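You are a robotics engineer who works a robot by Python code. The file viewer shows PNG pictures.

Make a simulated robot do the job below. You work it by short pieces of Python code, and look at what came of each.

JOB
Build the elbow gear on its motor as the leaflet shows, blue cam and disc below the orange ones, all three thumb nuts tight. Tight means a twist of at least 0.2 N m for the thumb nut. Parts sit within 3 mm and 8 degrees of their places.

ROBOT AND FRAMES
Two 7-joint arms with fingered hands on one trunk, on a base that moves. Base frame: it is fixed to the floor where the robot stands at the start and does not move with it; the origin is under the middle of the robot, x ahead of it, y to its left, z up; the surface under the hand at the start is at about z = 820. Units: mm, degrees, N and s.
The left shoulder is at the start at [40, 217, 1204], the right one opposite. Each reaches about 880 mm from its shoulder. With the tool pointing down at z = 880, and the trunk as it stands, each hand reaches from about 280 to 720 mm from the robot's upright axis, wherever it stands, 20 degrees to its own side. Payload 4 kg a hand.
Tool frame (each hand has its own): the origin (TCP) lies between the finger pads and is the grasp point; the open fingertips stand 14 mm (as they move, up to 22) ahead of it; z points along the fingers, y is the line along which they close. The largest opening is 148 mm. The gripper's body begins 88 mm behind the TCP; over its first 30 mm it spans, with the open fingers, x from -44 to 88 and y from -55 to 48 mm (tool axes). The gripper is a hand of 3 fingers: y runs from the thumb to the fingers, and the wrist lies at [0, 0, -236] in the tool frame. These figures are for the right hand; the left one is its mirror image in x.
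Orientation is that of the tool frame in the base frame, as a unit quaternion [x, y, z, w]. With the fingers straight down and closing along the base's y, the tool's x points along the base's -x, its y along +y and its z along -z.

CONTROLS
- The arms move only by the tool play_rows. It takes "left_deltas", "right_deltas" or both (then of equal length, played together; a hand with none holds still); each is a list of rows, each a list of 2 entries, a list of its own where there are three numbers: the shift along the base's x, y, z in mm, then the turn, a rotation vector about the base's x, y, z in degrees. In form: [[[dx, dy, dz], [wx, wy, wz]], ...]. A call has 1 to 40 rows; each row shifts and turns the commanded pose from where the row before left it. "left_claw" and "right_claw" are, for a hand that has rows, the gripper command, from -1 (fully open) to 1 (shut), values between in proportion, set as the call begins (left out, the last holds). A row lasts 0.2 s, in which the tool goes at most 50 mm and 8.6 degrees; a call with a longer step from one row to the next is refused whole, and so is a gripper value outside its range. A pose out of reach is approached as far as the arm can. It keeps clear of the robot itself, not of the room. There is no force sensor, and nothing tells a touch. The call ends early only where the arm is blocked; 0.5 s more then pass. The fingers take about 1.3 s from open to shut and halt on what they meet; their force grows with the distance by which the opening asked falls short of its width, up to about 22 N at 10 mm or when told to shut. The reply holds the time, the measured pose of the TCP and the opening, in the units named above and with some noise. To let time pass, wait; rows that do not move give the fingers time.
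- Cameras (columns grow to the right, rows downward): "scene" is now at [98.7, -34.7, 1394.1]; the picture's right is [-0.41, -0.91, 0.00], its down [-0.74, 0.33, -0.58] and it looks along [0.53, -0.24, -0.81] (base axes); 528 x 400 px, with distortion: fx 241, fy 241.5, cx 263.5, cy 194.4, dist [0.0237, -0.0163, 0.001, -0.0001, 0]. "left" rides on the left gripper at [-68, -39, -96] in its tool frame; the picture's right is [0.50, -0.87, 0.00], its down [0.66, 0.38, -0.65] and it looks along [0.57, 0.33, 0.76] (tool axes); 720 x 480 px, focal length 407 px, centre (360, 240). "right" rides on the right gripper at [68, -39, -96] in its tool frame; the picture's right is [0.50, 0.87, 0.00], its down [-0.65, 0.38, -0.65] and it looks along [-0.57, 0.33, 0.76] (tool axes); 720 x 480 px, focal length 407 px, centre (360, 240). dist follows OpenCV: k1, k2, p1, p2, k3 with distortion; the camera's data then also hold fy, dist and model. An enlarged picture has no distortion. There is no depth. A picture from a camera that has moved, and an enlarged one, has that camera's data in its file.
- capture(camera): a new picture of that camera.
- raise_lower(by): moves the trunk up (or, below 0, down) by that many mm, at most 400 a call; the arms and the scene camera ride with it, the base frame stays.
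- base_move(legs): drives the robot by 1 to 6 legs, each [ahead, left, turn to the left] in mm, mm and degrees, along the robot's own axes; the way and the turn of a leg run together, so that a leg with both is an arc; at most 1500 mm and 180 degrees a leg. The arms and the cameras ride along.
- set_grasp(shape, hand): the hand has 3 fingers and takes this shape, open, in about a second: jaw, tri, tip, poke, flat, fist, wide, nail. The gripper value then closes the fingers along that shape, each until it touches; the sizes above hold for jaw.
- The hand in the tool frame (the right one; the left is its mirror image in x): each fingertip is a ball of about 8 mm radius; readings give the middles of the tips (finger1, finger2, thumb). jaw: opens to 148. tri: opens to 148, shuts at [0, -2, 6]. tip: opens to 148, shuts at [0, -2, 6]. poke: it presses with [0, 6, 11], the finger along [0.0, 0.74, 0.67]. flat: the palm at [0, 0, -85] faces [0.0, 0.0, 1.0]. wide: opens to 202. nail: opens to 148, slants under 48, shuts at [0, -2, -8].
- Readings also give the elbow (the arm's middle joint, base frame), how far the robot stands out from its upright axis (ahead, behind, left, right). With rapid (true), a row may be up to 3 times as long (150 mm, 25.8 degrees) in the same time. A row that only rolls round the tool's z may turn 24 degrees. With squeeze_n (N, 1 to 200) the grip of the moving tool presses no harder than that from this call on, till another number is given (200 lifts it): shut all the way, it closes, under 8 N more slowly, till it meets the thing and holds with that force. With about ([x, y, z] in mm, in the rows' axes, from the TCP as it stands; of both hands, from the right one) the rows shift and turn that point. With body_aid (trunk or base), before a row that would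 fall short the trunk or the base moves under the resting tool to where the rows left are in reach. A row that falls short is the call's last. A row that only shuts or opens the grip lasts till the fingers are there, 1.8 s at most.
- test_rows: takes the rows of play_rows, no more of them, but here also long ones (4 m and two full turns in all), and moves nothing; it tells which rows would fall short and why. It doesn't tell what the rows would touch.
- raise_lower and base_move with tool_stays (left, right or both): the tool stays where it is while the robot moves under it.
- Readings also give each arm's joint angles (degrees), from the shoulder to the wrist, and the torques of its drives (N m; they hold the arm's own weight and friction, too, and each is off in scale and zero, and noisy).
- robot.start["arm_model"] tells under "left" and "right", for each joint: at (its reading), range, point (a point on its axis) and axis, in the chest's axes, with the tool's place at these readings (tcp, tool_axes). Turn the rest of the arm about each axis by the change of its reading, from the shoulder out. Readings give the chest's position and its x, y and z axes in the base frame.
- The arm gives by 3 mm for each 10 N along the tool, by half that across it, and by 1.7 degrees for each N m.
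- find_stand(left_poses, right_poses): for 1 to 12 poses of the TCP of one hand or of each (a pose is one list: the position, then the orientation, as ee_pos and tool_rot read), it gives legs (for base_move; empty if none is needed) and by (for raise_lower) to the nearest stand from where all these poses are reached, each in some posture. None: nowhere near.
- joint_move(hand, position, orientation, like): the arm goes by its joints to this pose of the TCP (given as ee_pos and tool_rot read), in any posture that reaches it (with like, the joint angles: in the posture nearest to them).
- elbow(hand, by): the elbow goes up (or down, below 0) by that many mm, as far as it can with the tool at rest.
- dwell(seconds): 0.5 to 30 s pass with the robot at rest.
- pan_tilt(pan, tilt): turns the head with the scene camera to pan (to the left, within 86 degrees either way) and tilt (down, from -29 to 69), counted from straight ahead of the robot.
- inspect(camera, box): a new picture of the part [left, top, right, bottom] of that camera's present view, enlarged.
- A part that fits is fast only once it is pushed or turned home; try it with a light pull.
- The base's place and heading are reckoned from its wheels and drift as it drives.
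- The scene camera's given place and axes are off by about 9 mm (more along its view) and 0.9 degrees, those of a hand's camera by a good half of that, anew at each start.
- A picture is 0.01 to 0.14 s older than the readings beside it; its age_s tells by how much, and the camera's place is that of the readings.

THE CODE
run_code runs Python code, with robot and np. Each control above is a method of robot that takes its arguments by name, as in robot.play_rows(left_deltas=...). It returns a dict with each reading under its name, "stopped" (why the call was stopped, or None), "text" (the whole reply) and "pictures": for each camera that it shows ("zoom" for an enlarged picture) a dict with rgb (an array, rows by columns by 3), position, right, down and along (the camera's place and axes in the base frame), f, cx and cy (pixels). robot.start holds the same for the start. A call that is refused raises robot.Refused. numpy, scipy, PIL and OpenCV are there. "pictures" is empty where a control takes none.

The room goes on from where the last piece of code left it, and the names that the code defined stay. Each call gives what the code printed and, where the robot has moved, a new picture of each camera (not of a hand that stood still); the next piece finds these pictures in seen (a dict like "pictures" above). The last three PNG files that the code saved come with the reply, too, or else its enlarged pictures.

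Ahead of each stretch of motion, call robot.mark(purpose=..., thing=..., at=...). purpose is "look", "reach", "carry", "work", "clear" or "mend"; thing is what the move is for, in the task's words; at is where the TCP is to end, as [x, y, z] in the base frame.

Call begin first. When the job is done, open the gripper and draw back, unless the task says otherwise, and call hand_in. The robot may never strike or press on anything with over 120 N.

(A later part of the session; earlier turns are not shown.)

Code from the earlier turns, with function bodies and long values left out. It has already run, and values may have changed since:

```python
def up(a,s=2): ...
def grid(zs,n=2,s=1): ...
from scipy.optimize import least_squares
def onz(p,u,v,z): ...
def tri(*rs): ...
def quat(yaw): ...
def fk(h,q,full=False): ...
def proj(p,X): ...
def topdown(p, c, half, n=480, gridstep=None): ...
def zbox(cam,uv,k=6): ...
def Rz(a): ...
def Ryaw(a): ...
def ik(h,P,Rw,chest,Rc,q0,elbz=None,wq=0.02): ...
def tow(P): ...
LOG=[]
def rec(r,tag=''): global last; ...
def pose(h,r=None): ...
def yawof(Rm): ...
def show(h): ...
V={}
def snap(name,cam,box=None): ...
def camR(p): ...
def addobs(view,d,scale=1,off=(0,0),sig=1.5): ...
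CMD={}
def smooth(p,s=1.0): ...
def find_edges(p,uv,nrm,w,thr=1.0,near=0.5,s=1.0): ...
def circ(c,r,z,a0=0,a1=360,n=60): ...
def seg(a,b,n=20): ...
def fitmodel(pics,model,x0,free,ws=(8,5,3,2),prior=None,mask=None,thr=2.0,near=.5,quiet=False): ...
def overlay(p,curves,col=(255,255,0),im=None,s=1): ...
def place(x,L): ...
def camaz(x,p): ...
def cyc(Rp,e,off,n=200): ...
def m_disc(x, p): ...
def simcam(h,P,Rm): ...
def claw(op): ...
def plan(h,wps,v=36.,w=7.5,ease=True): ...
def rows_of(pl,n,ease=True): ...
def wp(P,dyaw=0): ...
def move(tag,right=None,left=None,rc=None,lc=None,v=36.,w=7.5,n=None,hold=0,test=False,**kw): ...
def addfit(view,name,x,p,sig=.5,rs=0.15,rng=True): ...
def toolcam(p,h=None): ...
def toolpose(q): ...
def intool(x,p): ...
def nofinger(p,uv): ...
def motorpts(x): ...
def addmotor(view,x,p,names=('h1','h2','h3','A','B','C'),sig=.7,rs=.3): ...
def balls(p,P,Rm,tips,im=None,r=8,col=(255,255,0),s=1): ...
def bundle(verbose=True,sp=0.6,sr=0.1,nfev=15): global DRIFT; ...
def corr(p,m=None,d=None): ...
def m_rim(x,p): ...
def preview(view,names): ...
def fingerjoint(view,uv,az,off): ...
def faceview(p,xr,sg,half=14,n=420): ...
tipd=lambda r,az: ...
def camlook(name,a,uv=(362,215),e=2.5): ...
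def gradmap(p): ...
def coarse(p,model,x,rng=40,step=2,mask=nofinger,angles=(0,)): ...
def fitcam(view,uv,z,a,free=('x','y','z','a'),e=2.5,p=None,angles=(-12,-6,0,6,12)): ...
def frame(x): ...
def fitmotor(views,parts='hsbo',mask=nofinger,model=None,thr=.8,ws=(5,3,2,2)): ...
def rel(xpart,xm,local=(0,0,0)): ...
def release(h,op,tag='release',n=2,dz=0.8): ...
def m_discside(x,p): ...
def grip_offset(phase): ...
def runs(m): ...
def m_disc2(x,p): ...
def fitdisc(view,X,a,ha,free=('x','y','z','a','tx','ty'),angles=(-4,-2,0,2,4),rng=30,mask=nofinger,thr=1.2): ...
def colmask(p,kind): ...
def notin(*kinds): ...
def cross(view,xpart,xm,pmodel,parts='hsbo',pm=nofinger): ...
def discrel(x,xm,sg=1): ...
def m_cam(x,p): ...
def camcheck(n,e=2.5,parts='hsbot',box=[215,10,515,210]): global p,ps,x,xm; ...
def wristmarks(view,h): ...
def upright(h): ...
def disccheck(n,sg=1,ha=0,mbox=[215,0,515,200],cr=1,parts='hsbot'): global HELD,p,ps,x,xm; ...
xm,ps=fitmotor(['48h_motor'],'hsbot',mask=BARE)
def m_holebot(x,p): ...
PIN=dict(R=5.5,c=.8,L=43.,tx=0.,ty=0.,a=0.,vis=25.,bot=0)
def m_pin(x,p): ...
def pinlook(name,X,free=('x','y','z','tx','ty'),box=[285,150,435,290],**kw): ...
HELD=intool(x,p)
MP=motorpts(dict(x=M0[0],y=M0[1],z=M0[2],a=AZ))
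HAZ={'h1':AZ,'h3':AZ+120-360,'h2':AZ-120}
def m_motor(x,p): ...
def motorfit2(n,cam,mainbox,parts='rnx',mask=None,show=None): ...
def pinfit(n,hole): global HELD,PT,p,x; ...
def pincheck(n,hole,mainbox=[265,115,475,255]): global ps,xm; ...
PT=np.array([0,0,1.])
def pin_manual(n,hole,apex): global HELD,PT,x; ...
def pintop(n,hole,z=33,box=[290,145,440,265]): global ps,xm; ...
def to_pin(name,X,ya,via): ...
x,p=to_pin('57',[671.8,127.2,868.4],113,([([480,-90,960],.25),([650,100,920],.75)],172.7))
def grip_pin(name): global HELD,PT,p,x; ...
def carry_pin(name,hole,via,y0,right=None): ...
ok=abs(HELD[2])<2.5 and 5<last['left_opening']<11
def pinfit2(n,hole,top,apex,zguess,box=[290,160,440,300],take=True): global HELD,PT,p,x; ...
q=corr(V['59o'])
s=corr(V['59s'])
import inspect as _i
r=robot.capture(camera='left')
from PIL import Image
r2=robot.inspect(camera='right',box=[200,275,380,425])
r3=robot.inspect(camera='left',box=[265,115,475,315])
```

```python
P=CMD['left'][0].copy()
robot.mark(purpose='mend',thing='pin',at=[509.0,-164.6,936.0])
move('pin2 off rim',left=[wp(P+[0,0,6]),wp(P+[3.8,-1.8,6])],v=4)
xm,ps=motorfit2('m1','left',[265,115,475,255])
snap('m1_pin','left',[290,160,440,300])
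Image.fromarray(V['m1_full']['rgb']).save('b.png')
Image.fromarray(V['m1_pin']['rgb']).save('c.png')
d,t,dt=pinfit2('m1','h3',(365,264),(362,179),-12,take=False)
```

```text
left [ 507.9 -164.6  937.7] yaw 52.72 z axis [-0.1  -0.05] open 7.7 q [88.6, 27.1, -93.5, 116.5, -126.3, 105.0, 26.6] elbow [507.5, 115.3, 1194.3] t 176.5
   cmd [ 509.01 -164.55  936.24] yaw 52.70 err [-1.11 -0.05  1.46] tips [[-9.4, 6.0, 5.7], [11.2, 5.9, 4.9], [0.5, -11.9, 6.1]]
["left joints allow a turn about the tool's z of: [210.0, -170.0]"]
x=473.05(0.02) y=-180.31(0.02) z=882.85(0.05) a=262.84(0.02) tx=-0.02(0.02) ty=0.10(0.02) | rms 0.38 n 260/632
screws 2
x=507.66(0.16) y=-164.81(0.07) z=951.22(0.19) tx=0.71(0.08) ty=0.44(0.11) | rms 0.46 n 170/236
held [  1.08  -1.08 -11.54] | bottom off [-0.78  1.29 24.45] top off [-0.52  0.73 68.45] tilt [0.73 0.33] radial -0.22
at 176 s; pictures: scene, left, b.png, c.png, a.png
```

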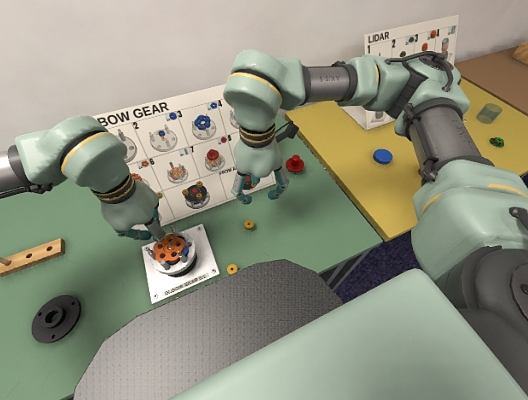

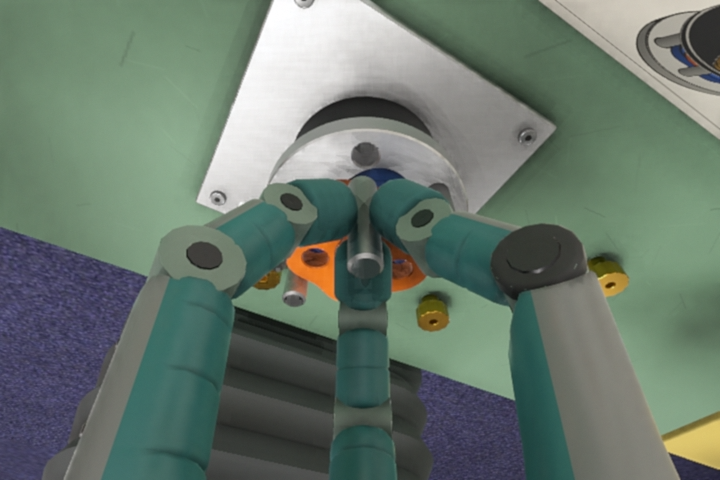

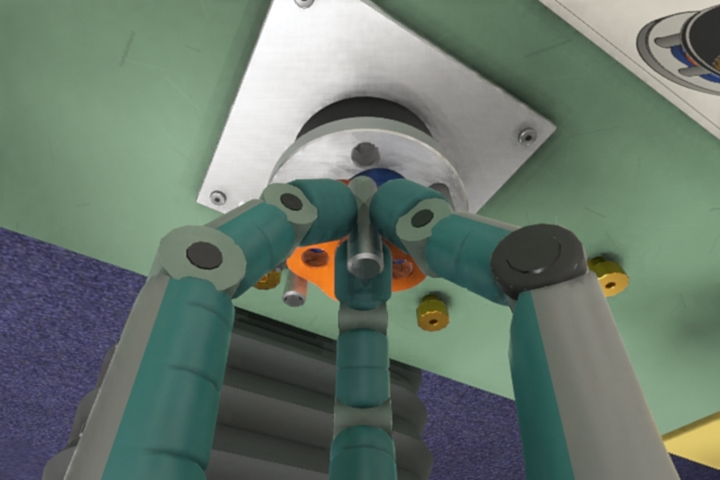

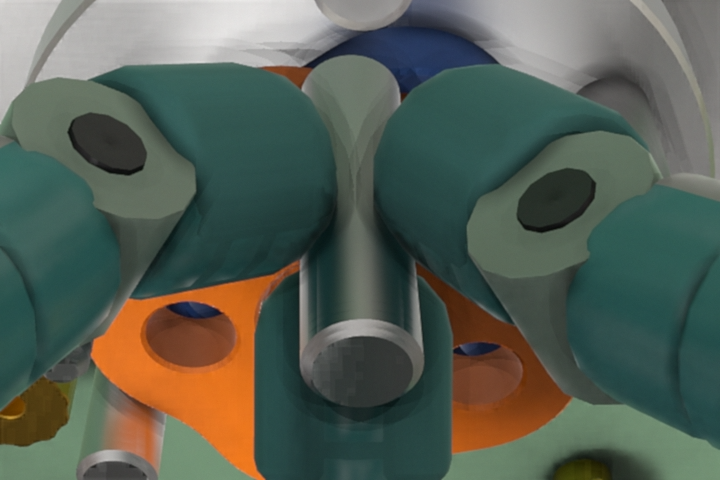

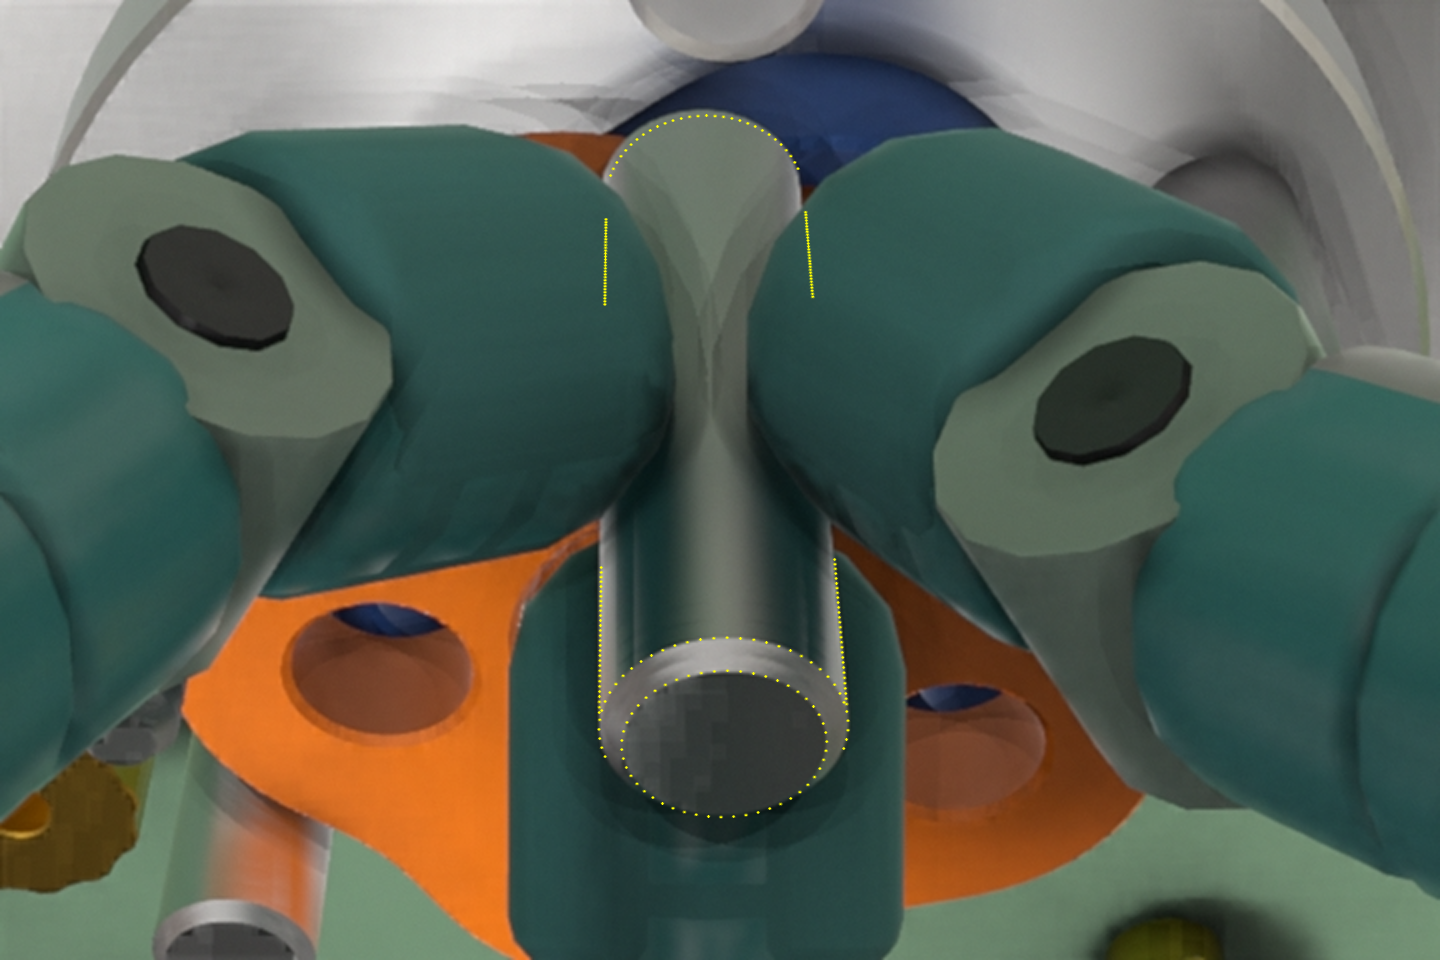

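```python
P=CMD['left'][0].copy()
robot.mark(purpose='carry',thing='pin',at=list(P+[1.5,-0.9,-18]))
move('pin2 down',left=[wp(P+[1.5,-0.9,-1]),wp(P+[1.5,-0.9,-18])],v=5)
xm,ps=motorfit2('m2','left',[265,115,475,255])
d,t,dt=pinfit2('m2','h3',(365,264),(362,178),-11.5)
r2=robot.inspect(camera='right',box=[200,275,380,425])
Image.fromarray(r2['pictures']['zoom']['rgb']).save('b.png')
```

```text
left [ 509.2 -164.7  920.4] yaw 52.72 z axis [-0.1  -0.05] open 7.6 q [86.7, 27.0, -94.7, 115.6, -127.9, 103.5, 26.8] elbow [506.4, 114.9, 1183.6] t 178.0
   cmd [ 510.51 -165.45  918.24] yaw 52.70 err [-1.31  0.75  2.16] tips [[-9.4, 6.0, 5.7], [11.2, 5.9, 4.9], [0.5, -11.9, 6.1]]
["left joints allow a turn about the tool's z of: [210.0, -170.0]"]
x=472.80(0.03) y=-180.97(0.02) z=881.66(0.08) a=262.80(0.02) tx=-0.03(0.03) ty=0.05(0.04) | rms 0.40 n 222/632
screws 2
x=509.57(0.14) y=-165.96(0.06) z=931.74(0.16) tx=1.46(0.07) ty=0.21(0.08) | rms 0.34 n 173/236
held [  1.07  -1.31 -11.63] | bottom off [1.57 1.4  6.14] top off [ 1.69  0.25 50.13] tilt [1.49 0.15] radial 1.99
at 178 s; pictures: scene, left, a.png, b.png
```

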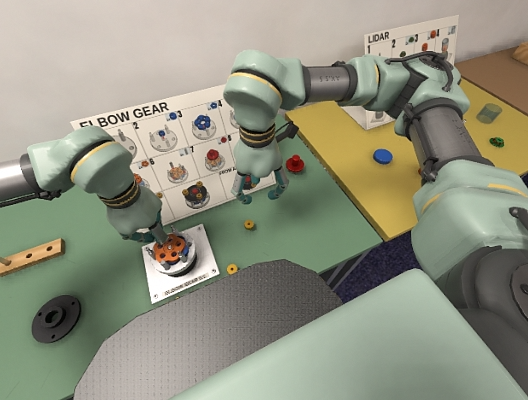

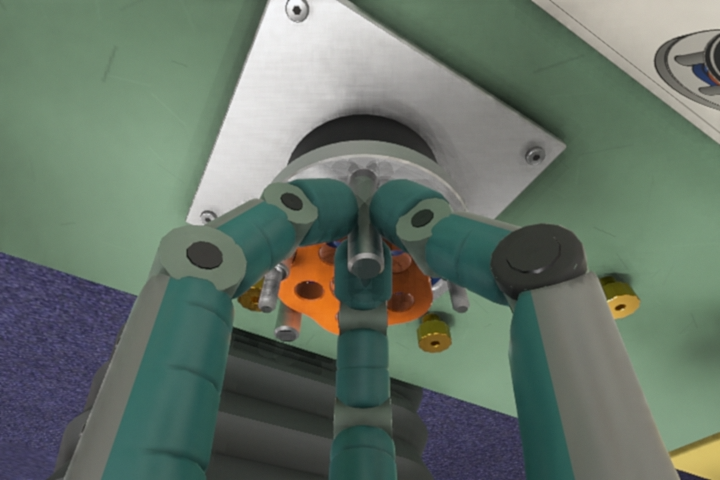

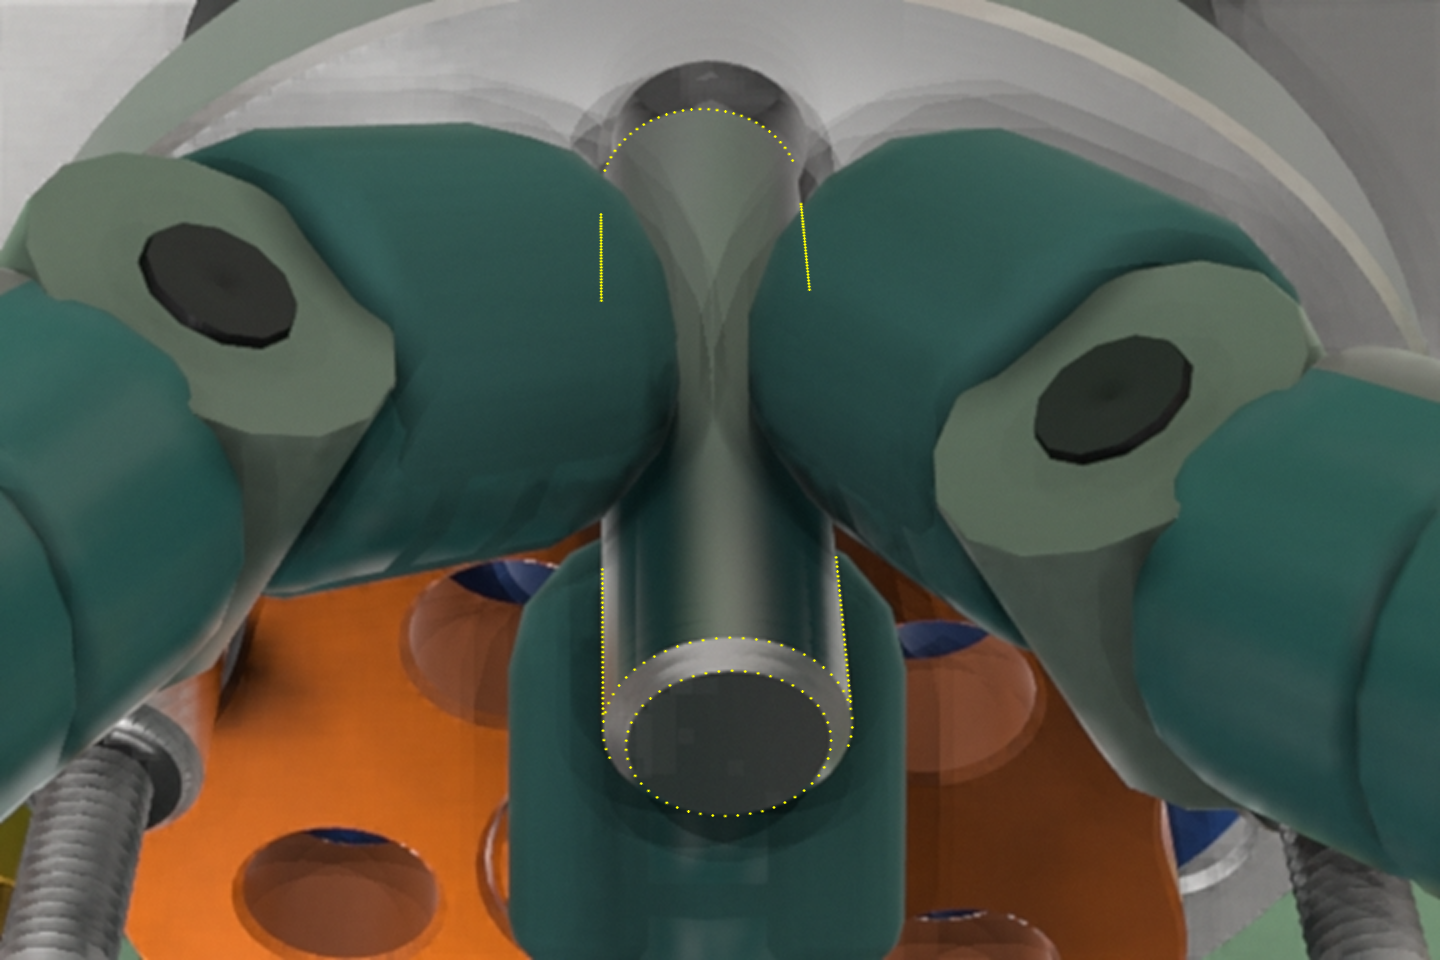

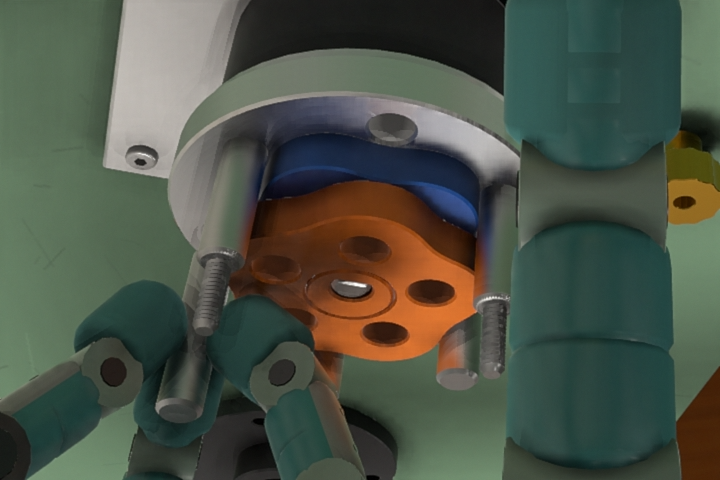

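```python
P=CMD['left'][0].copy()
move('pin2 align',left=[wp(P+[-1.25,-0.85,-1.0])],n=2)
xm,ps=motorfit2('m3','left',[265,115,475,255])
d,t,dt=pinfit2('m3','h3',(365,264),(362,177.5),-11.5)
```

```text
left [ 508.2 -164.7  919.9] yaw 52.72 z axis [-0.1  -0.05] open 9.7 q [86.6, 26.9, -94.7, 115.8, -128.0, 103.5, 27.0] elbow [504.7, 116.4, 1183.7] t 178.6
   cmd [ 509.26 -166.3   917.24] yaw 52.70 err [-1.06  1.6   2.66] tips [[-9.6, 5.0, 4.8], [11.2, 5.9, 4.9], [0.5, -11.9, 6.1]]
["left joints allow a turn about the tool's z of: [210.0, -170.0]"]
x=472.83(0.03) y=-178.89(0.02) z=881.96(0.09) a=262.72(0.02) tx=0.04(0.03) ty=0.10(0.04) | rms 0.41 n 226/632
screws 2
x=508.65(0.24) y=-165.04(0.11) z=930.35(0.30) tx=1.38(0.09) ty=1.59(0.13) | rms 0.56 n 140/236
held [  1.57  -1.63 -10.17] | bottom off [-0.46  0.24  4.48] top off [ 0.68 -0.78 48.45] tilt [1.34 1.48] radial -0.33
at 179 s; pictures: scene, a.png
```

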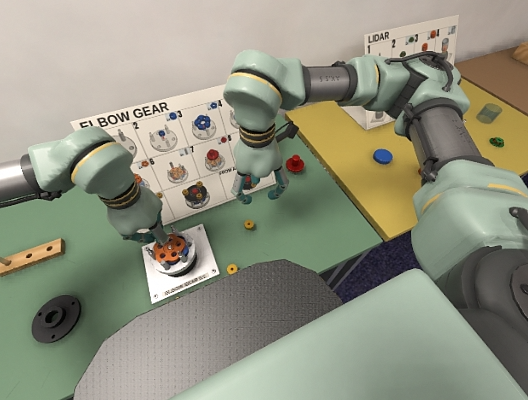

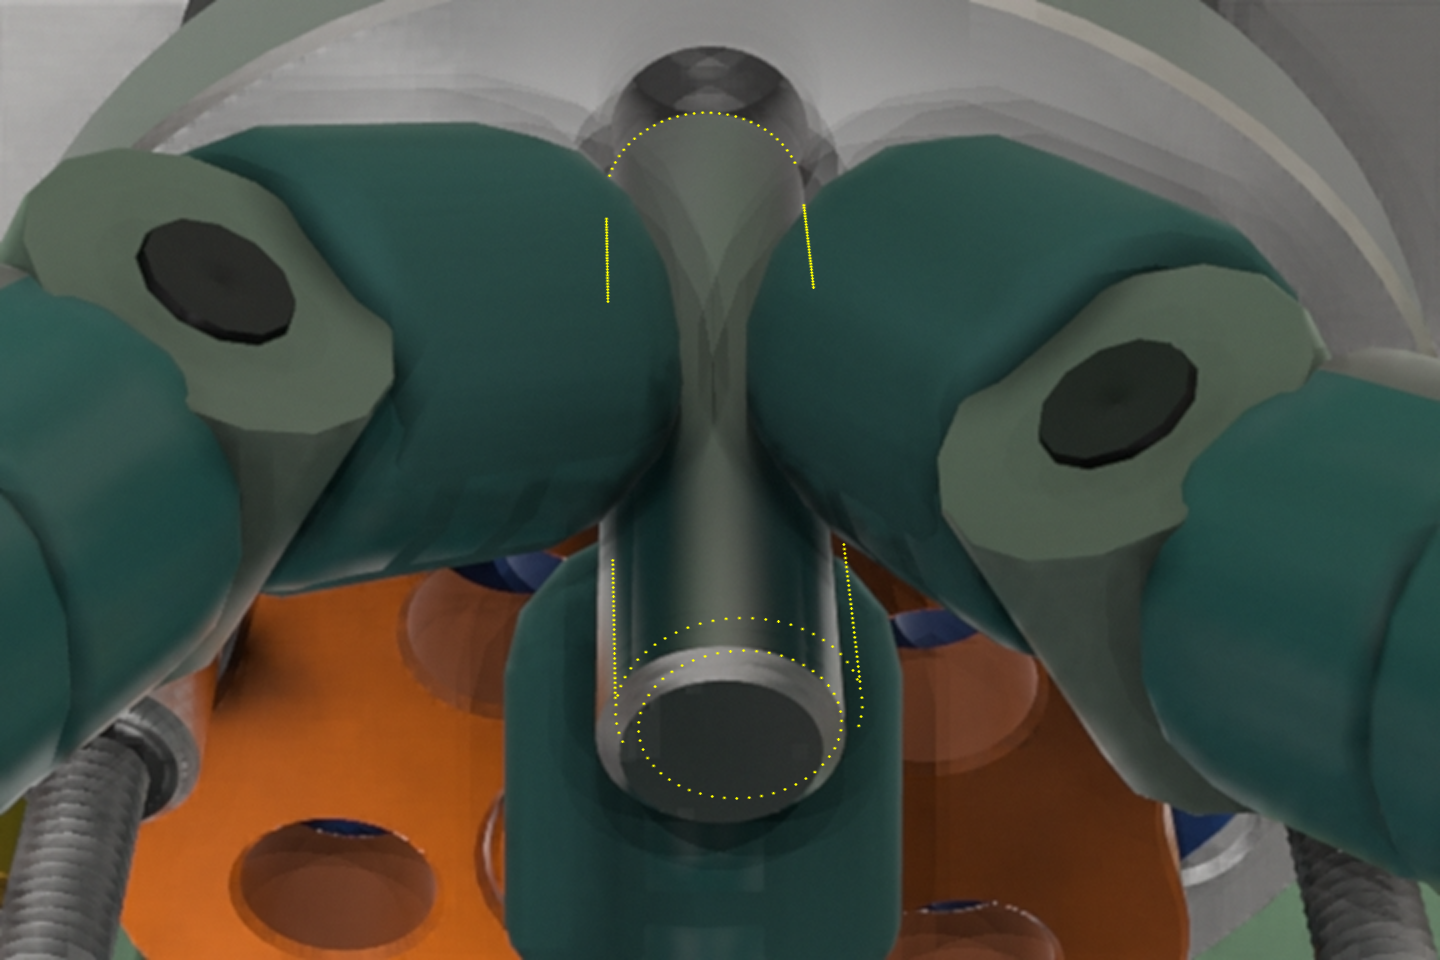

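```python
def pinfit3(n,hole,held,tilt=(0,0),key='_pin'):
    global x,p,HELD
    p=corr(V[n+key]); Pt,Rt=toolpose(p); X=Pt+Rt@np.array(held)
    x=dict(PIN,**dict(zip('xyz',X)),bot=1,v0=33,vis=41,tx=tilt[0],ty=tilt[1]); zz=held[2]
    def mod(x,p): return m_pin(x,p)+(m_pin(dict(x,v0=2,vis=-zz+1),p)[2:4] if zz<-5 else [])
    x=fitmodel([p],lambda x,p:m_pin(x,p)[:2],x,['x','y','z'],ws=(6,4,3,2),thr=1.5,mask=None,quiet=True)
    x=fitmodel([p],mod,x,['x','y','z','tx','ty'],ws=(5,3,2,2),mask=lambda p,uv:nofinger(p,uv)|(uv[:,1]>240),thr=.7)
    HELD=intool(x,p); d,a,t=rel(x,xm,(0,0,-44)); d[:2]-=38*tipd(1,HAZ[hole])[:2]; dt=rel(x,xm)[0]; dt[:2]-=38*tipd(1,HAZ[hole])[:2]
    print('held',HELD,'| bottom off',d,'top off',dt,'tilt',t,'radial',round(d@tipd(1,HAZ[hole]),2))
    Image.fromarray(overlay(p,mod(x,p),s=2)).save('a.png'); return d,t,dt
d,t,dt=pinfit3('m3','h3',[0.95,-0.95,-11.8],(0.7,0))
```

```text
x=508.55(0.14) y=-164.15(0.06) z=932.34(0.17) tx=0.86(0.07) ty=-0.12(0.08) | rms 0.36 n 174/236
held [  0.92  -1.02 -12.16] | bottom off [0.75 0.73 6.44] top off [ 0.58  0.1  50.44] tilt [ 0.82 -0.22] radial 0.98
at 179 s; pictures: a.png
```

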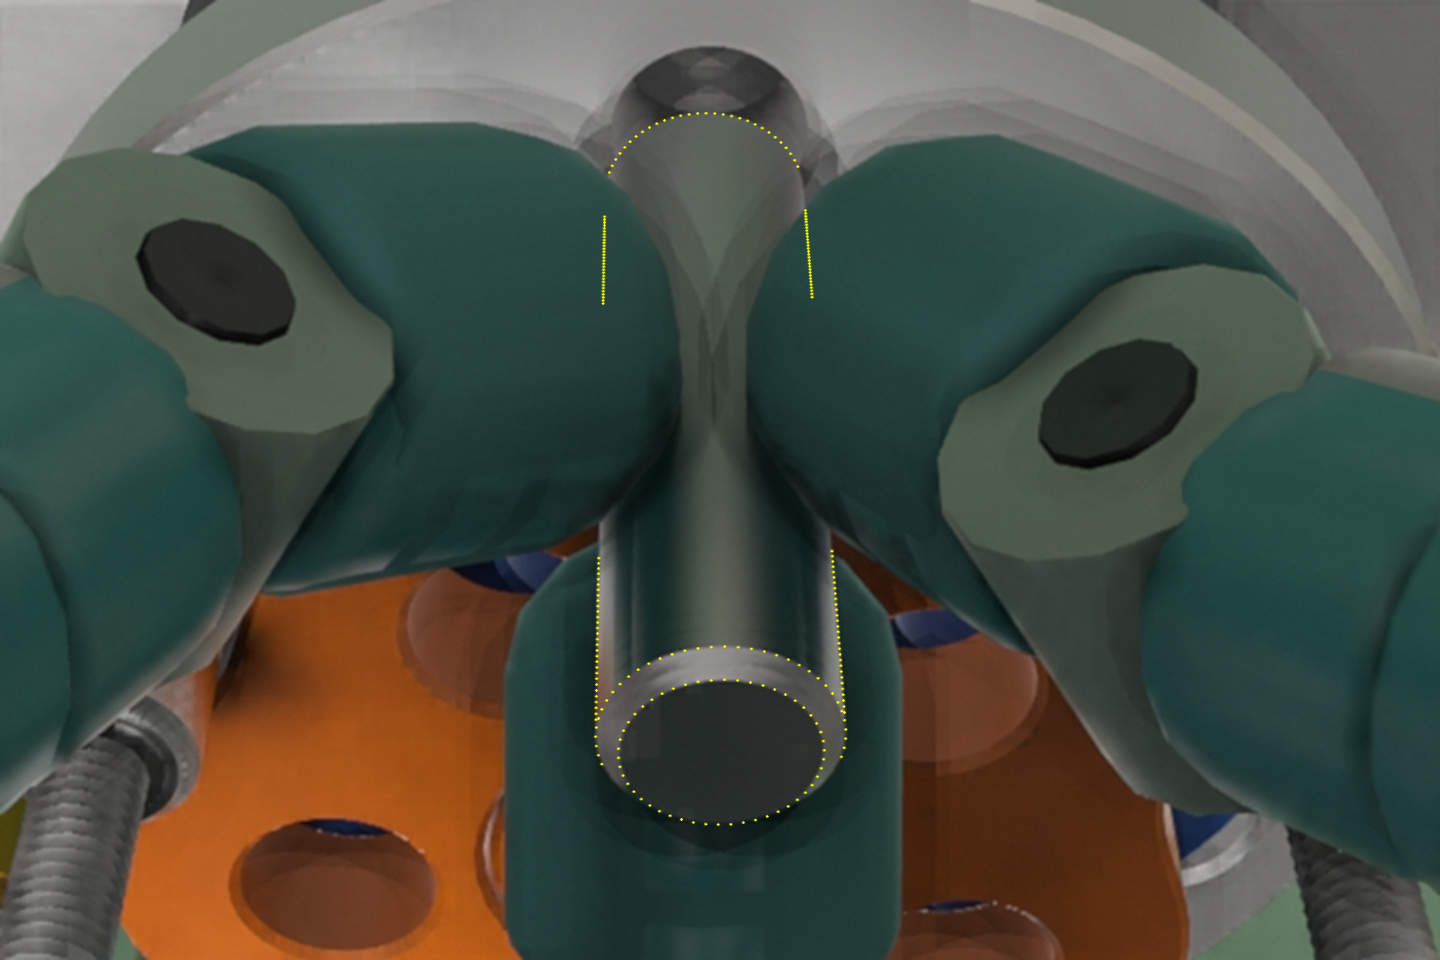

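```python
P=CMD['left'][0].copy()
move('pin2 slide',left=[wp(P+[-0.6,-0.4,0])],n=1,hold=3,lc=claw(13.5))
Image.fromarray(snap('m4','left',[265,115,475,315])['rgb']).save('b.png')
r2=robot.inspect(camera='right',box=[200,275,380,425])
Image.fromarray(r2['pictures']['zoom']['rgb']).save('c.png')
```

```text
left [ 508.4 -164.8  919.7] yaw 52.72 z axis [-0.1  -0.05] open 13.3 q [86.6, 26.9, -94.7, 115.7, -128.0, 103.5, 26.9] elbow [504.7, 116.4, 1183.7] t 179.7
   cmd [ 508.66 -166.7   917.24] yaw 52.70 err [-0.26  1.9   2.46] tips [[-12.5, 7.3, 6.2], [12.3, 6.7, 5.6], [0.2, -14.6, 6.4]]
["left joints allow a turn about the tool's z of: [210.0, -170.0]"]
at 180 s; pictures: scene, left, b.png, c.png
```

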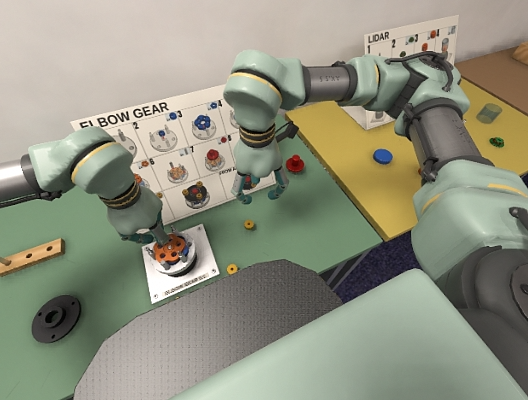

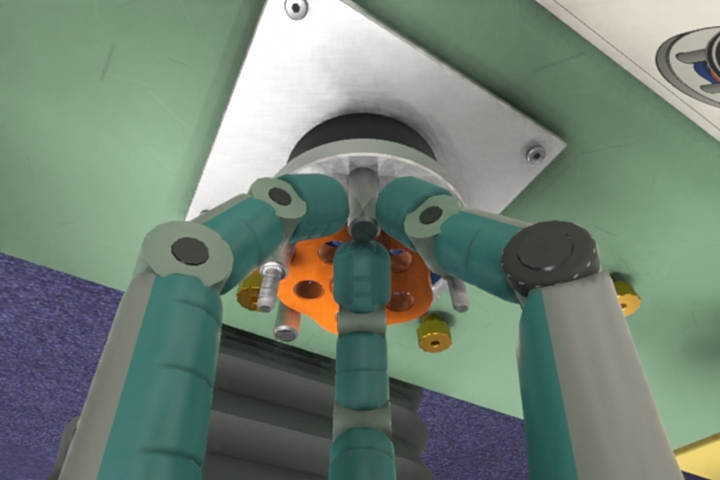

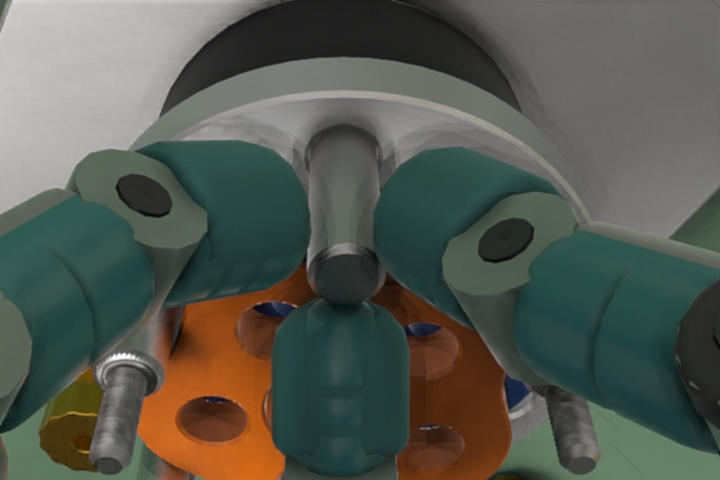

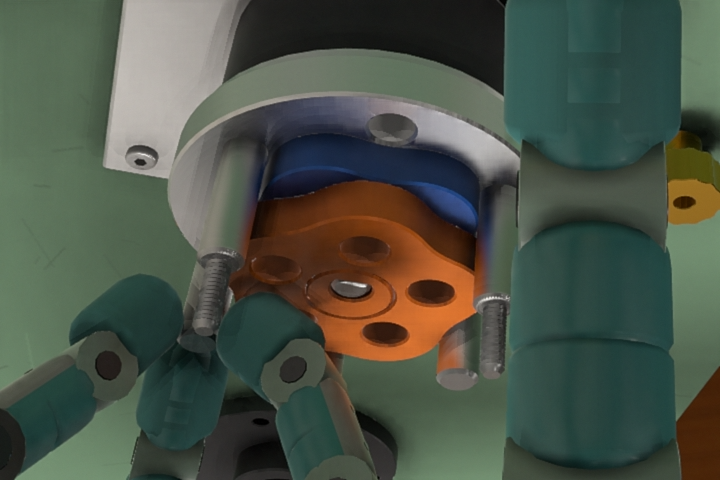

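```python
y,p=pintop('m4','h3')
for tag,r in [(l[0],l[1]) for l in LOG[-26:]]:
    c=r.get('cmd',{}).get('left')
    print(tag, None if c is None else (c[0],round(yawof(c[1]),1)), r.get('left_ee_pos'), r.get('left_opening'))
print([k for k in V][-50:])
```

```text
x=472.82(0.03) y=-178.91(0.02) z=881.95(0.09) a=262.75(0.02) tx=0.03(0.03) ty=0.12(0.04) | rms 0.42 n 220/632
screws 2
x=508.04(0.12) y=-164.43(0.06) z=913.08(0.17) | rms 0.47 n 75/86
pin top above plate [ 0.17 -0.22 31.2 ]
grip odisc (array([748.29,  -8.6 , 832.37]), np.float64(134.2)) [749.3, -6.7, 834.4] 61.5
lift (array([748.29,  -8.6 , 845.37]), np.float64(134.2)) [748.6, -6.6, 846.4] 61.4
carry odisc (array([ 474.72, -181.01,  952.  ]), np.float64(125.5)) [472.9, -180.2, 952.2] 60.7
over shoulders (array([ 476.12, -179.81,  932.5 ]), np.float64(124.9)) [474.5, -177.1, 932.8] 61.2
adjust (array([ 476.17, -181.26,  930.3 ]), np.float64(124.9)) [475.6, -179.0, 931.3] 61.2
between studs (array([ 475.87, -181.86,  919.3 ]), np.float64(124.9)) [475.8, -180.1, 921.5] 61.2
onto cam (array([ 475.92, -181.26,  911.3 ]), np.float64(125.1)) [476.4, -179.4, 913.4] 61.2
seat (array([ 475.72, -180.91,  905.  ]), np.float64(125.1)) [475.9, -180.1, 906.6] 56.6
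release (array([ 475.72, -180.91,  905.8 ]), np.float64(125.1)) [474.7, -179.4, 907.4] 80.2
up (array([ 475.72, -180.91,  956.  ]), np.float64(125.1)) [478.3, -178.9, 958.0] 80.2
to pin1 (array([666.21,  81.9 , 898.  ]), np.float64(125.0)) [667.7, 84.3, 898.0] 23.7
down pin1 (array([665.55,  80.64, 867.64]), np.float64(125.0)) [664.9, 83.6, 871.2] 23.7
grip pin1 (array([666.59,  81.03, 865.72]), np.float64(125.0)) [664.7, 84.1, 868.2] 8.2
lift pin1 (array([666.59,  81.03, 897.72]), np.float64(125.0)) [667.5, 82.3, 898.8] 8.2
carry pin1 (array([ 438.67, -158.3 ,  929.09]), np.float64(172.7)) [438.9, -156.0, 928.9] 7.2
adjust (array([ 441.02, -160.1 ,  925.49]), np.float64(172.7)) [440.1, -158.4, 928.5] 7.7
insert pin1 (array([ 442.02, -160.  ,  917.29]), np.float64(172.7)) [442.2, -157.3, 919.4] 8.0
release (array([ 442.02, -160.  ,  916.99]), np.float64(172.7)) [440.6, -157.5, 918.3] 24.8
to 57 (array([671.5, 125.4, 866.6]), np.float64(113.0)) [670.4, 130.0, 869.4] 24.2
grip 58 (array([672.55, 124.31, 865.76]), np.float64(113.0)) [671.3, 128.6, 868.2] 8.8
lift 59 (array([672.55, 124.31, 889.76]), np.float64(113.0)) [671.7, 125.3, 892.1] 8.7
carry 59 (array([ 505.21, -162.75,  930.24]), np.float64(52.7)) [504.5, -162.0, 934.8] 8.9
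pin2 off rim (array([ 509.01, -164.55,  936.24]), np.float64(52.7)) [507.9, -164.6, 937.7] 7.7
pin2 down (array([ 510.51, -165.45,  918.24]), np.float64(52.7)) [509.2, -164.7, 920.4] 7.6
pin2 align (array([ 509.26, -166.3 ,  917.24]), np.float64(52.7)) [508.2, -164.7, 919.9] 9.7
pin2 slide (array([ 508.66, -166.7 ,  917.24]), np.float64(52.7)) [508.4, -164.8, 919.7] 13.3
['54_pin', '55_full', '55_main', '55_s1', '55_s2', '55_s3', '55_pin', '56_full', '56_main', '56_s0', '56_s2', '56_s3', '56_pin', '57_l', '58_g', '59_full', '59_main', '59_s0', '59_s2', '59_s3', '59_pin', '59o', '59s', 'm1_full', 'm1_main', 'm1_s0', 'm1_s2', 'm1_s3', 'm1_pin', 'm2_full', 'm2_main', 'm2_s0', 'm2_s1', 'm2_s2', 'm2_s3', 'm2_pin', 'm3_full', 'm3_main', 'm3_s0', 'm3_s1', 'm3_s2', 'm3_s3', 'm3_pin', 'm4', 'm4_full', 'm4_main', 'm4_s1', 'm4_s2', 'm4_s3', 'm4_pin']
at 180 s; pictures: a.png
```

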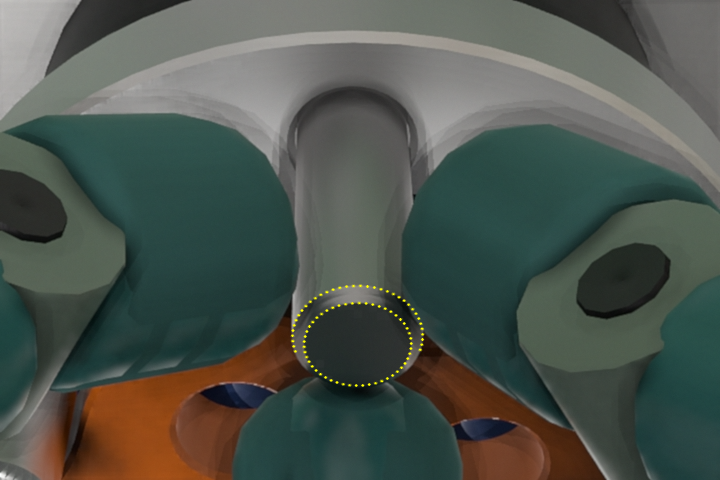

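```python
print([k for k in V if 'red' in k or 'far' in k or 'leaf' in k or 'nut' in k or 'cov' in k])
ims=[V[k]['rgb'] for k in ['7r_red','8r_red','9r_red','6r_far']]
for k in ['7r_red','8r_red','9r_red','6r_far']: print(k,V[k]['position'],V[k]['f'],V[k]['rgb'].shape)
Image.fromarray(np.vstack([np.hstack(ims[:2]),np.hstack(ims[2:])])).save('a.png')
print(list(V))
```

```text
['0s_cover', '0r_nut', '0l_cover', '0l_nut', '0r_cover', '1r_nut', '1l_cover', '1s_nut', '1s_cover', '2r_nut', '3l_far', '3l_cover', '6r_far', '6r_far2', '7r_red', '8r_red', '9r_red']
7r_red [ 491.9 -174.1 1052.2] 2443.6 (480, 720, 3)
8r_red [ 691.9 -716.2  981.5] 1303.3 (480, 720, 3)
9r_red [ 697.6 -696.1  946. ] 1086.1 (480, 720, 3)
6r_far [ 479.8 -104.8 1052.7] 2247.0 (480, 720, 3)
['0s_motor', '0s_left', '0s_right', '0s_cover', '0r_motor', '0r_pins', '0r_cam', '0r_nut', '0l_cover', '0l_nut', '0r_cover', '0r_shaft', '0s_ocam', '0scene', '1scene', '0right', '1right', '0left', '1left', '1l_motor', '1l_top', '1r_motor', '1s_motor', '1r_disc', '1r_cam', '1r_nut', '1l_cover', '1s_right', '1s_nut', '1s_cover', '1s_left', '2right', '2scene', '2r_cam', '2r_disc', '2r_nut', '2r_motor', '2s_hand', '2r_tip', '3right', '3left', '3scene', '3r_cam', '3l_motor', '3s_hand', '3l_plate', '3l_far', '3l_pin', '3l_cover', '3r_plate', '3r_tips', '4right', '4r_cam', '4left', '4l_cam', '4scene', '4s_cam', '5r_cam', '5left', '5l_cam', '6scene', '6right', '6left', '6s_lost', '6r_far', '6r_motor', '6r_shaft', '6r_leg', '6r_n1', '6r_far2', '6r_s', '6s_mot', '7right', '7scene', '7left', '7r_plate', '7r_disc', '7r_red', '7s_motor', '7s_right', '7l_motor', '7s_lost', '8right', '8r_cam', '8r_red', '9r_cam', '9r_red', '9s_cam', '10r_cam', '11r_cam', '12r_cam', '13r_cam', '14r_cam', '15right', '15left', '15scene', '15r_motor', '15r_cam',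 '15l_cam', '15s_cam', '16right', '16r_motor', '16r_cam', '16l_cam', '16s_cam', '17r_motor', '17r_cam', '18r_motor', '18r_cam', '19r_motor', '19r_cam', '20r_motor', '20s_cam', '20l_cam', '21r_disc', '21r_ocam', '22r_disc', '23r_disc', '24r_disc', '25r_disc', '25r_motor', '25l', '25s', '26r_disc', '26r_motor', '26s', '26o', '27r_disc', '27r_motor', '27s', '28r_disc', '28r_motor', '28s', '29r_disc', '29r_motor', '29s', '30r_motor', '30l', '31r_cam', '32r_cam', '33r_cam', '34r_cam', '35r_motor', '35r_cam', '35s', '36r_motor', '36r_cam', '36s', '37r_motor', '37r_cam', '37s', '38r_motor', '38l', '38scene', '39l_disc', '39left', '39r_motor', '39right', '40l_disc', '41l_disc', '42l_disc', '43h_disc', '43h_motor', '43s', '43o', '44h_disc', '44h_motor', '44s', '44o', '45h_disc', '45h_motor', '45s', '45o', '46h_disc', '46h_motor', '46s', '46o', '47h_disc', '47h_motor', '47s', '47o', '48h_motor', '48o', '48s', '49l_pin', '49l_pin2', '50l_pin', '51l_pin', '52l_pin', '52s', '53left', '53o', '53s', '53l_s1', '53l_s2', '53l_s3', '53l_rim', '53l_pin', '53_full', '53_main', '53_s0', '53_s1', '53_s2', '53_s3', '53_pin', '54_full', '54_main', '54_s1', '54_s2', '54_s3', '54_pin', '55_full', '55_main', '55_s1', '55_s2', '55_s3', '55_pin', '56_full', '56_main', '56_s0', '56_s2', '56_s3', '56_pin', '57_l', '58_g', '59_full', '59_main', '59_s0', '59_s2', '59_s3', '59_pin', '59o', '59s', 'm1_full', 'm1_main', 'm1_s0', 'm1_s2', 'm1_s3', 'm1_pin', 'm2_full', 'm2_main', 'm2_s0', 'm2_s1', 'm2_s2', 'm2_s3', 'm2_pin', 'm3_full', 'm3_main', 'm3_s0', 'm3_s1', 'm3_s2', 'm3_s3', 'm3_pin', 'm4', 'm4_full', 'm4_main', 'm4_s1', 'm4_s2', 'm4_s3', 'm4_pin']
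at 180 s; pictures: a.png
```

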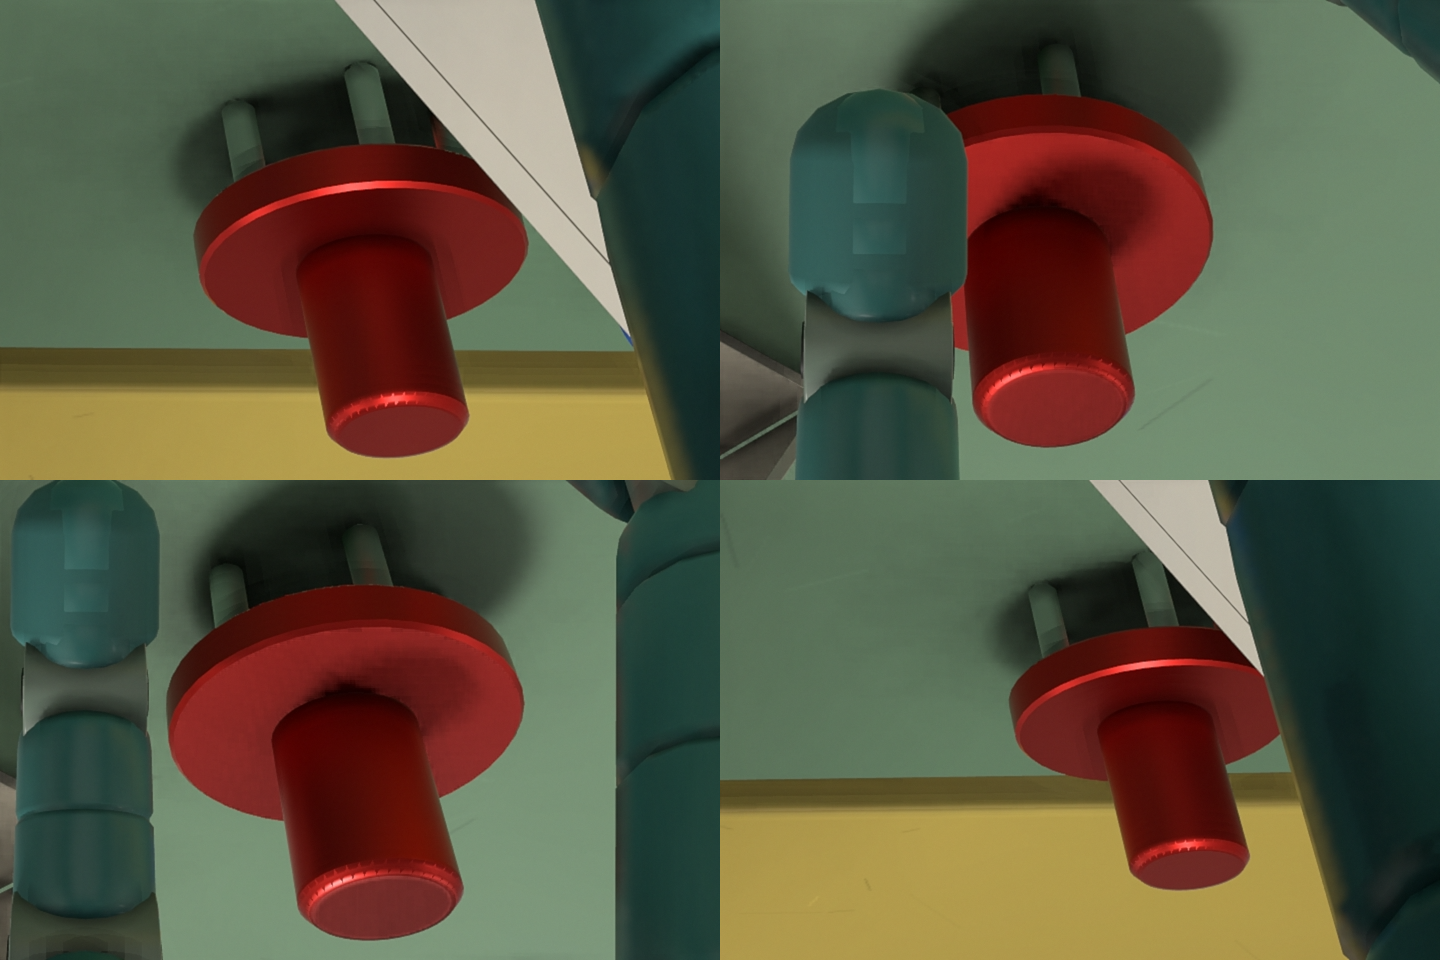

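```python
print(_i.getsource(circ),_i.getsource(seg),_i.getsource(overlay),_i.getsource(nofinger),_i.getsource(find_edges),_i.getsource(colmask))
STASH={}
def hidden(X,c,cyls,eps=.2):
    """X Nx3 local, c camera local; cyls (cx,cy,r,z0,z1)"""
    H=np.zeros(len(X),bool); D=c-X
    for cx,cy,r,z0,z1 in cyls:
        r=r-eps; z0=z0+eps/2; z1=z1-eps/2
        ta=(z0-X[:,2])/D[:,2]; tb=(z1-X[:,2])/D[:,2]; t0=np.clip(np.minimum(ta,tb),0,1); t1=np.clip(np.maximum(ta,tb),0,1)
        o=X[:,:2]-[cx,cy]; d=D[:,:2]; t=np.clip(-(o*d).sum(1)/(d*d).sum(1),t0,t1)
        H|=(t1>t0)&(np.linalg.norm(o+t[:,None]*d,axis=1)<r)
    return H
def sil(c0,r,z0,z1,cl,n=20):
    az=np.arctan2(cl[1]-c0[1],cl[0]-c0[0]); dd=np.hypot(cl[0]-c0[0],cl[1]-c0[1]); L=[]
    for sg in (-1,1):
        b=az+sg*np.arccos(min(r/dd,.999)); q=np.array(c0)+r*np.array([np.cos(b),np.sin(b)]); L.append(seg([*q,z0],[*q,z1],n))
    return L
def camloc(x,p):
    Pp,Rp=frame(x); cl=Rp.T@(p['position']-Pp); return cl,np.degrees(np.arctan2(cl[1],cl[0]))
def seen_mask(p,uv):
    L,cl,cyls=STASH['last']; return ~hidden(np.vstack(L),cl,cyls)&nofinger(p,uv)
def seen_only(model,x,p):
    cs=model(x,p); L,cl,cyls=STASH['last']; X=np.vstack(cs); return [X[~hidden(np.vstack(L),cl,cyls)]]
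RED=dict(x=567.8,y=-603.2,z=881,a=0,rh=11,ch=1.5,Lh=32,rf=27,tf=8,cf=1,rp=3.1,Rp=20.5,Lp=21,cp=1,N=5,tx=0,ty=0,pins=1)
def m_red(x,p):
    cl,az=camloc(x,p); zf=-x['Lh']; zb=zf-x['tf']; zp=zb-x['Lp']
    L=[circ((0,0),x['rh']-x['ch'],0,n=50),circ((0,0),x['rh'],-x['ch'],az-100,az+100,30),circ((0,0),x['rh'],zf,az-75,az+75,30)]+sil((0,0),x['rh'],-3,zf+1,cl)
    L+=[circ((0,0),x['rf']-x['cf'],zf,n=110),circ((0,0),x['rf'],zf-x['cf'],az-95,az+95,60),circ((0,0),x['rf'],zb+x.get('cb',.6),az-75,az+75,60)]
    cyls=[(0,0,x['rh'],zf,-x['ch']),(0,0,x['rf'],zb+1,zf-x['cf'])]
    if x['pins']:
      for k in range(x['N']):
        c0=x['Rp']*tipd(1,360*k/x['N'])[:2]; a2=np.degrees(np.arctan2(cl[1]-c0[1],cl[0]-c0[0]))
        L+=sil(c0,x['rp'],zb-1,zp+x['cp']+.5,cl,26)+[circ(c0,x['rp'],zp+x['cp'],a2-70,a2+70,16)]; cyls.append((*c0,x['rp'],zp,zb))
    STASH['last']=(L,cl,cyls); return place(x,L)
ps=[corr(V[k]) for k in ['7r_red','8r_red','9r_red']]
for p,(a,b) in zip(ps,[((362,75),(238,110)),((1058-720,55),(1058-720,55)),((362,535-480),(228,575-480))]):
    for q in (a,b):
        X=onz(p,*q,821); d=X[:2]-[567.8,-603.2]; print(X,np.hypot(*d),np.degrees(np.arctan2(d[1],d[0]))%72)
Image.fromarray(np.hstack([overlay(p,seen_only(m_red,RED,p),s=1) for p in ps[::2]])).save('a.png')
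```

```text
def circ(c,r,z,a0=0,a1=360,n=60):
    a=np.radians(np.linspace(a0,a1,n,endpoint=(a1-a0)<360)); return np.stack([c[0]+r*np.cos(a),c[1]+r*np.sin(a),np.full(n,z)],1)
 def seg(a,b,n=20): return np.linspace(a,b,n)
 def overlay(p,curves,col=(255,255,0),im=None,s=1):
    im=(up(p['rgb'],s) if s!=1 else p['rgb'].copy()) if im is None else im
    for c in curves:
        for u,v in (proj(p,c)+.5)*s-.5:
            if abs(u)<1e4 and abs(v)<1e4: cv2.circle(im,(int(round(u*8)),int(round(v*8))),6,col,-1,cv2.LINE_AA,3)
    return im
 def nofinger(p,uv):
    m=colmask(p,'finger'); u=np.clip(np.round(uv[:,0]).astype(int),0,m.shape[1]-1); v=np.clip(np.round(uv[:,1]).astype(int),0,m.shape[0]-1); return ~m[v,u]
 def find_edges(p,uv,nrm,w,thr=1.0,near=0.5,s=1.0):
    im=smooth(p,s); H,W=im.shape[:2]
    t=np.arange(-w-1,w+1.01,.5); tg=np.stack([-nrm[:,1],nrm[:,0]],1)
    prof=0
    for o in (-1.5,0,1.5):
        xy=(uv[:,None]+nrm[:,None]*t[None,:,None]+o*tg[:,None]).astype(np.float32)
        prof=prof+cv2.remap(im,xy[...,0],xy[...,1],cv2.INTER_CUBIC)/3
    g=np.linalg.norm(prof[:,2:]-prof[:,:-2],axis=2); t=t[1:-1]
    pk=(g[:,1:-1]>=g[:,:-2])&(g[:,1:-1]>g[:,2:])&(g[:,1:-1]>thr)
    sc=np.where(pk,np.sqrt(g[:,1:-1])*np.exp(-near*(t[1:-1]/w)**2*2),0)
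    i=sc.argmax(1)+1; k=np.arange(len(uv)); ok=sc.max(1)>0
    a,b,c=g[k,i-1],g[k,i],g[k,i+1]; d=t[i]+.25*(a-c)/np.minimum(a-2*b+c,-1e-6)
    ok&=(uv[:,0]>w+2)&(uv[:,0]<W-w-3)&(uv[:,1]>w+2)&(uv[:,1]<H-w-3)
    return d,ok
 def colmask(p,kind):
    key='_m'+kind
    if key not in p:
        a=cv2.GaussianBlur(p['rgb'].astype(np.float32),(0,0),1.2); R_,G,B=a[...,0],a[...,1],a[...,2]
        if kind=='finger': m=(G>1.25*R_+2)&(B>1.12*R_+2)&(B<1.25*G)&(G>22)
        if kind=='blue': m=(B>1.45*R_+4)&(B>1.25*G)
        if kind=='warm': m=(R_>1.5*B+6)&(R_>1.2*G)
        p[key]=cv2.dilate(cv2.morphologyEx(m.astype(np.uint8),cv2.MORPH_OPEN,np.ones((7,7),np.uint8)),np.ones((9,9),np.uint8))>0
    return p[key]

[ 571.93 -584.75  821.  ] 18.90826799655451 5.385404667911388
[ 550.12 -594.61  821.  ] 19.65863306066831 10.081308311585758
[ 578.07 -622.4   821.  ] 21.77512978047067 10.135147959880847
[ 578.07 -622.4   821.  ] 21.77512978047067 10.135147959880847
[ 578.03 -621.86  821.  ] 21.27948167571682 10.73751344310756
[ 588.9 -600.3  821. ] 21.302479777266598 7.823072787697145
at 180 s; pictures: a.png
```

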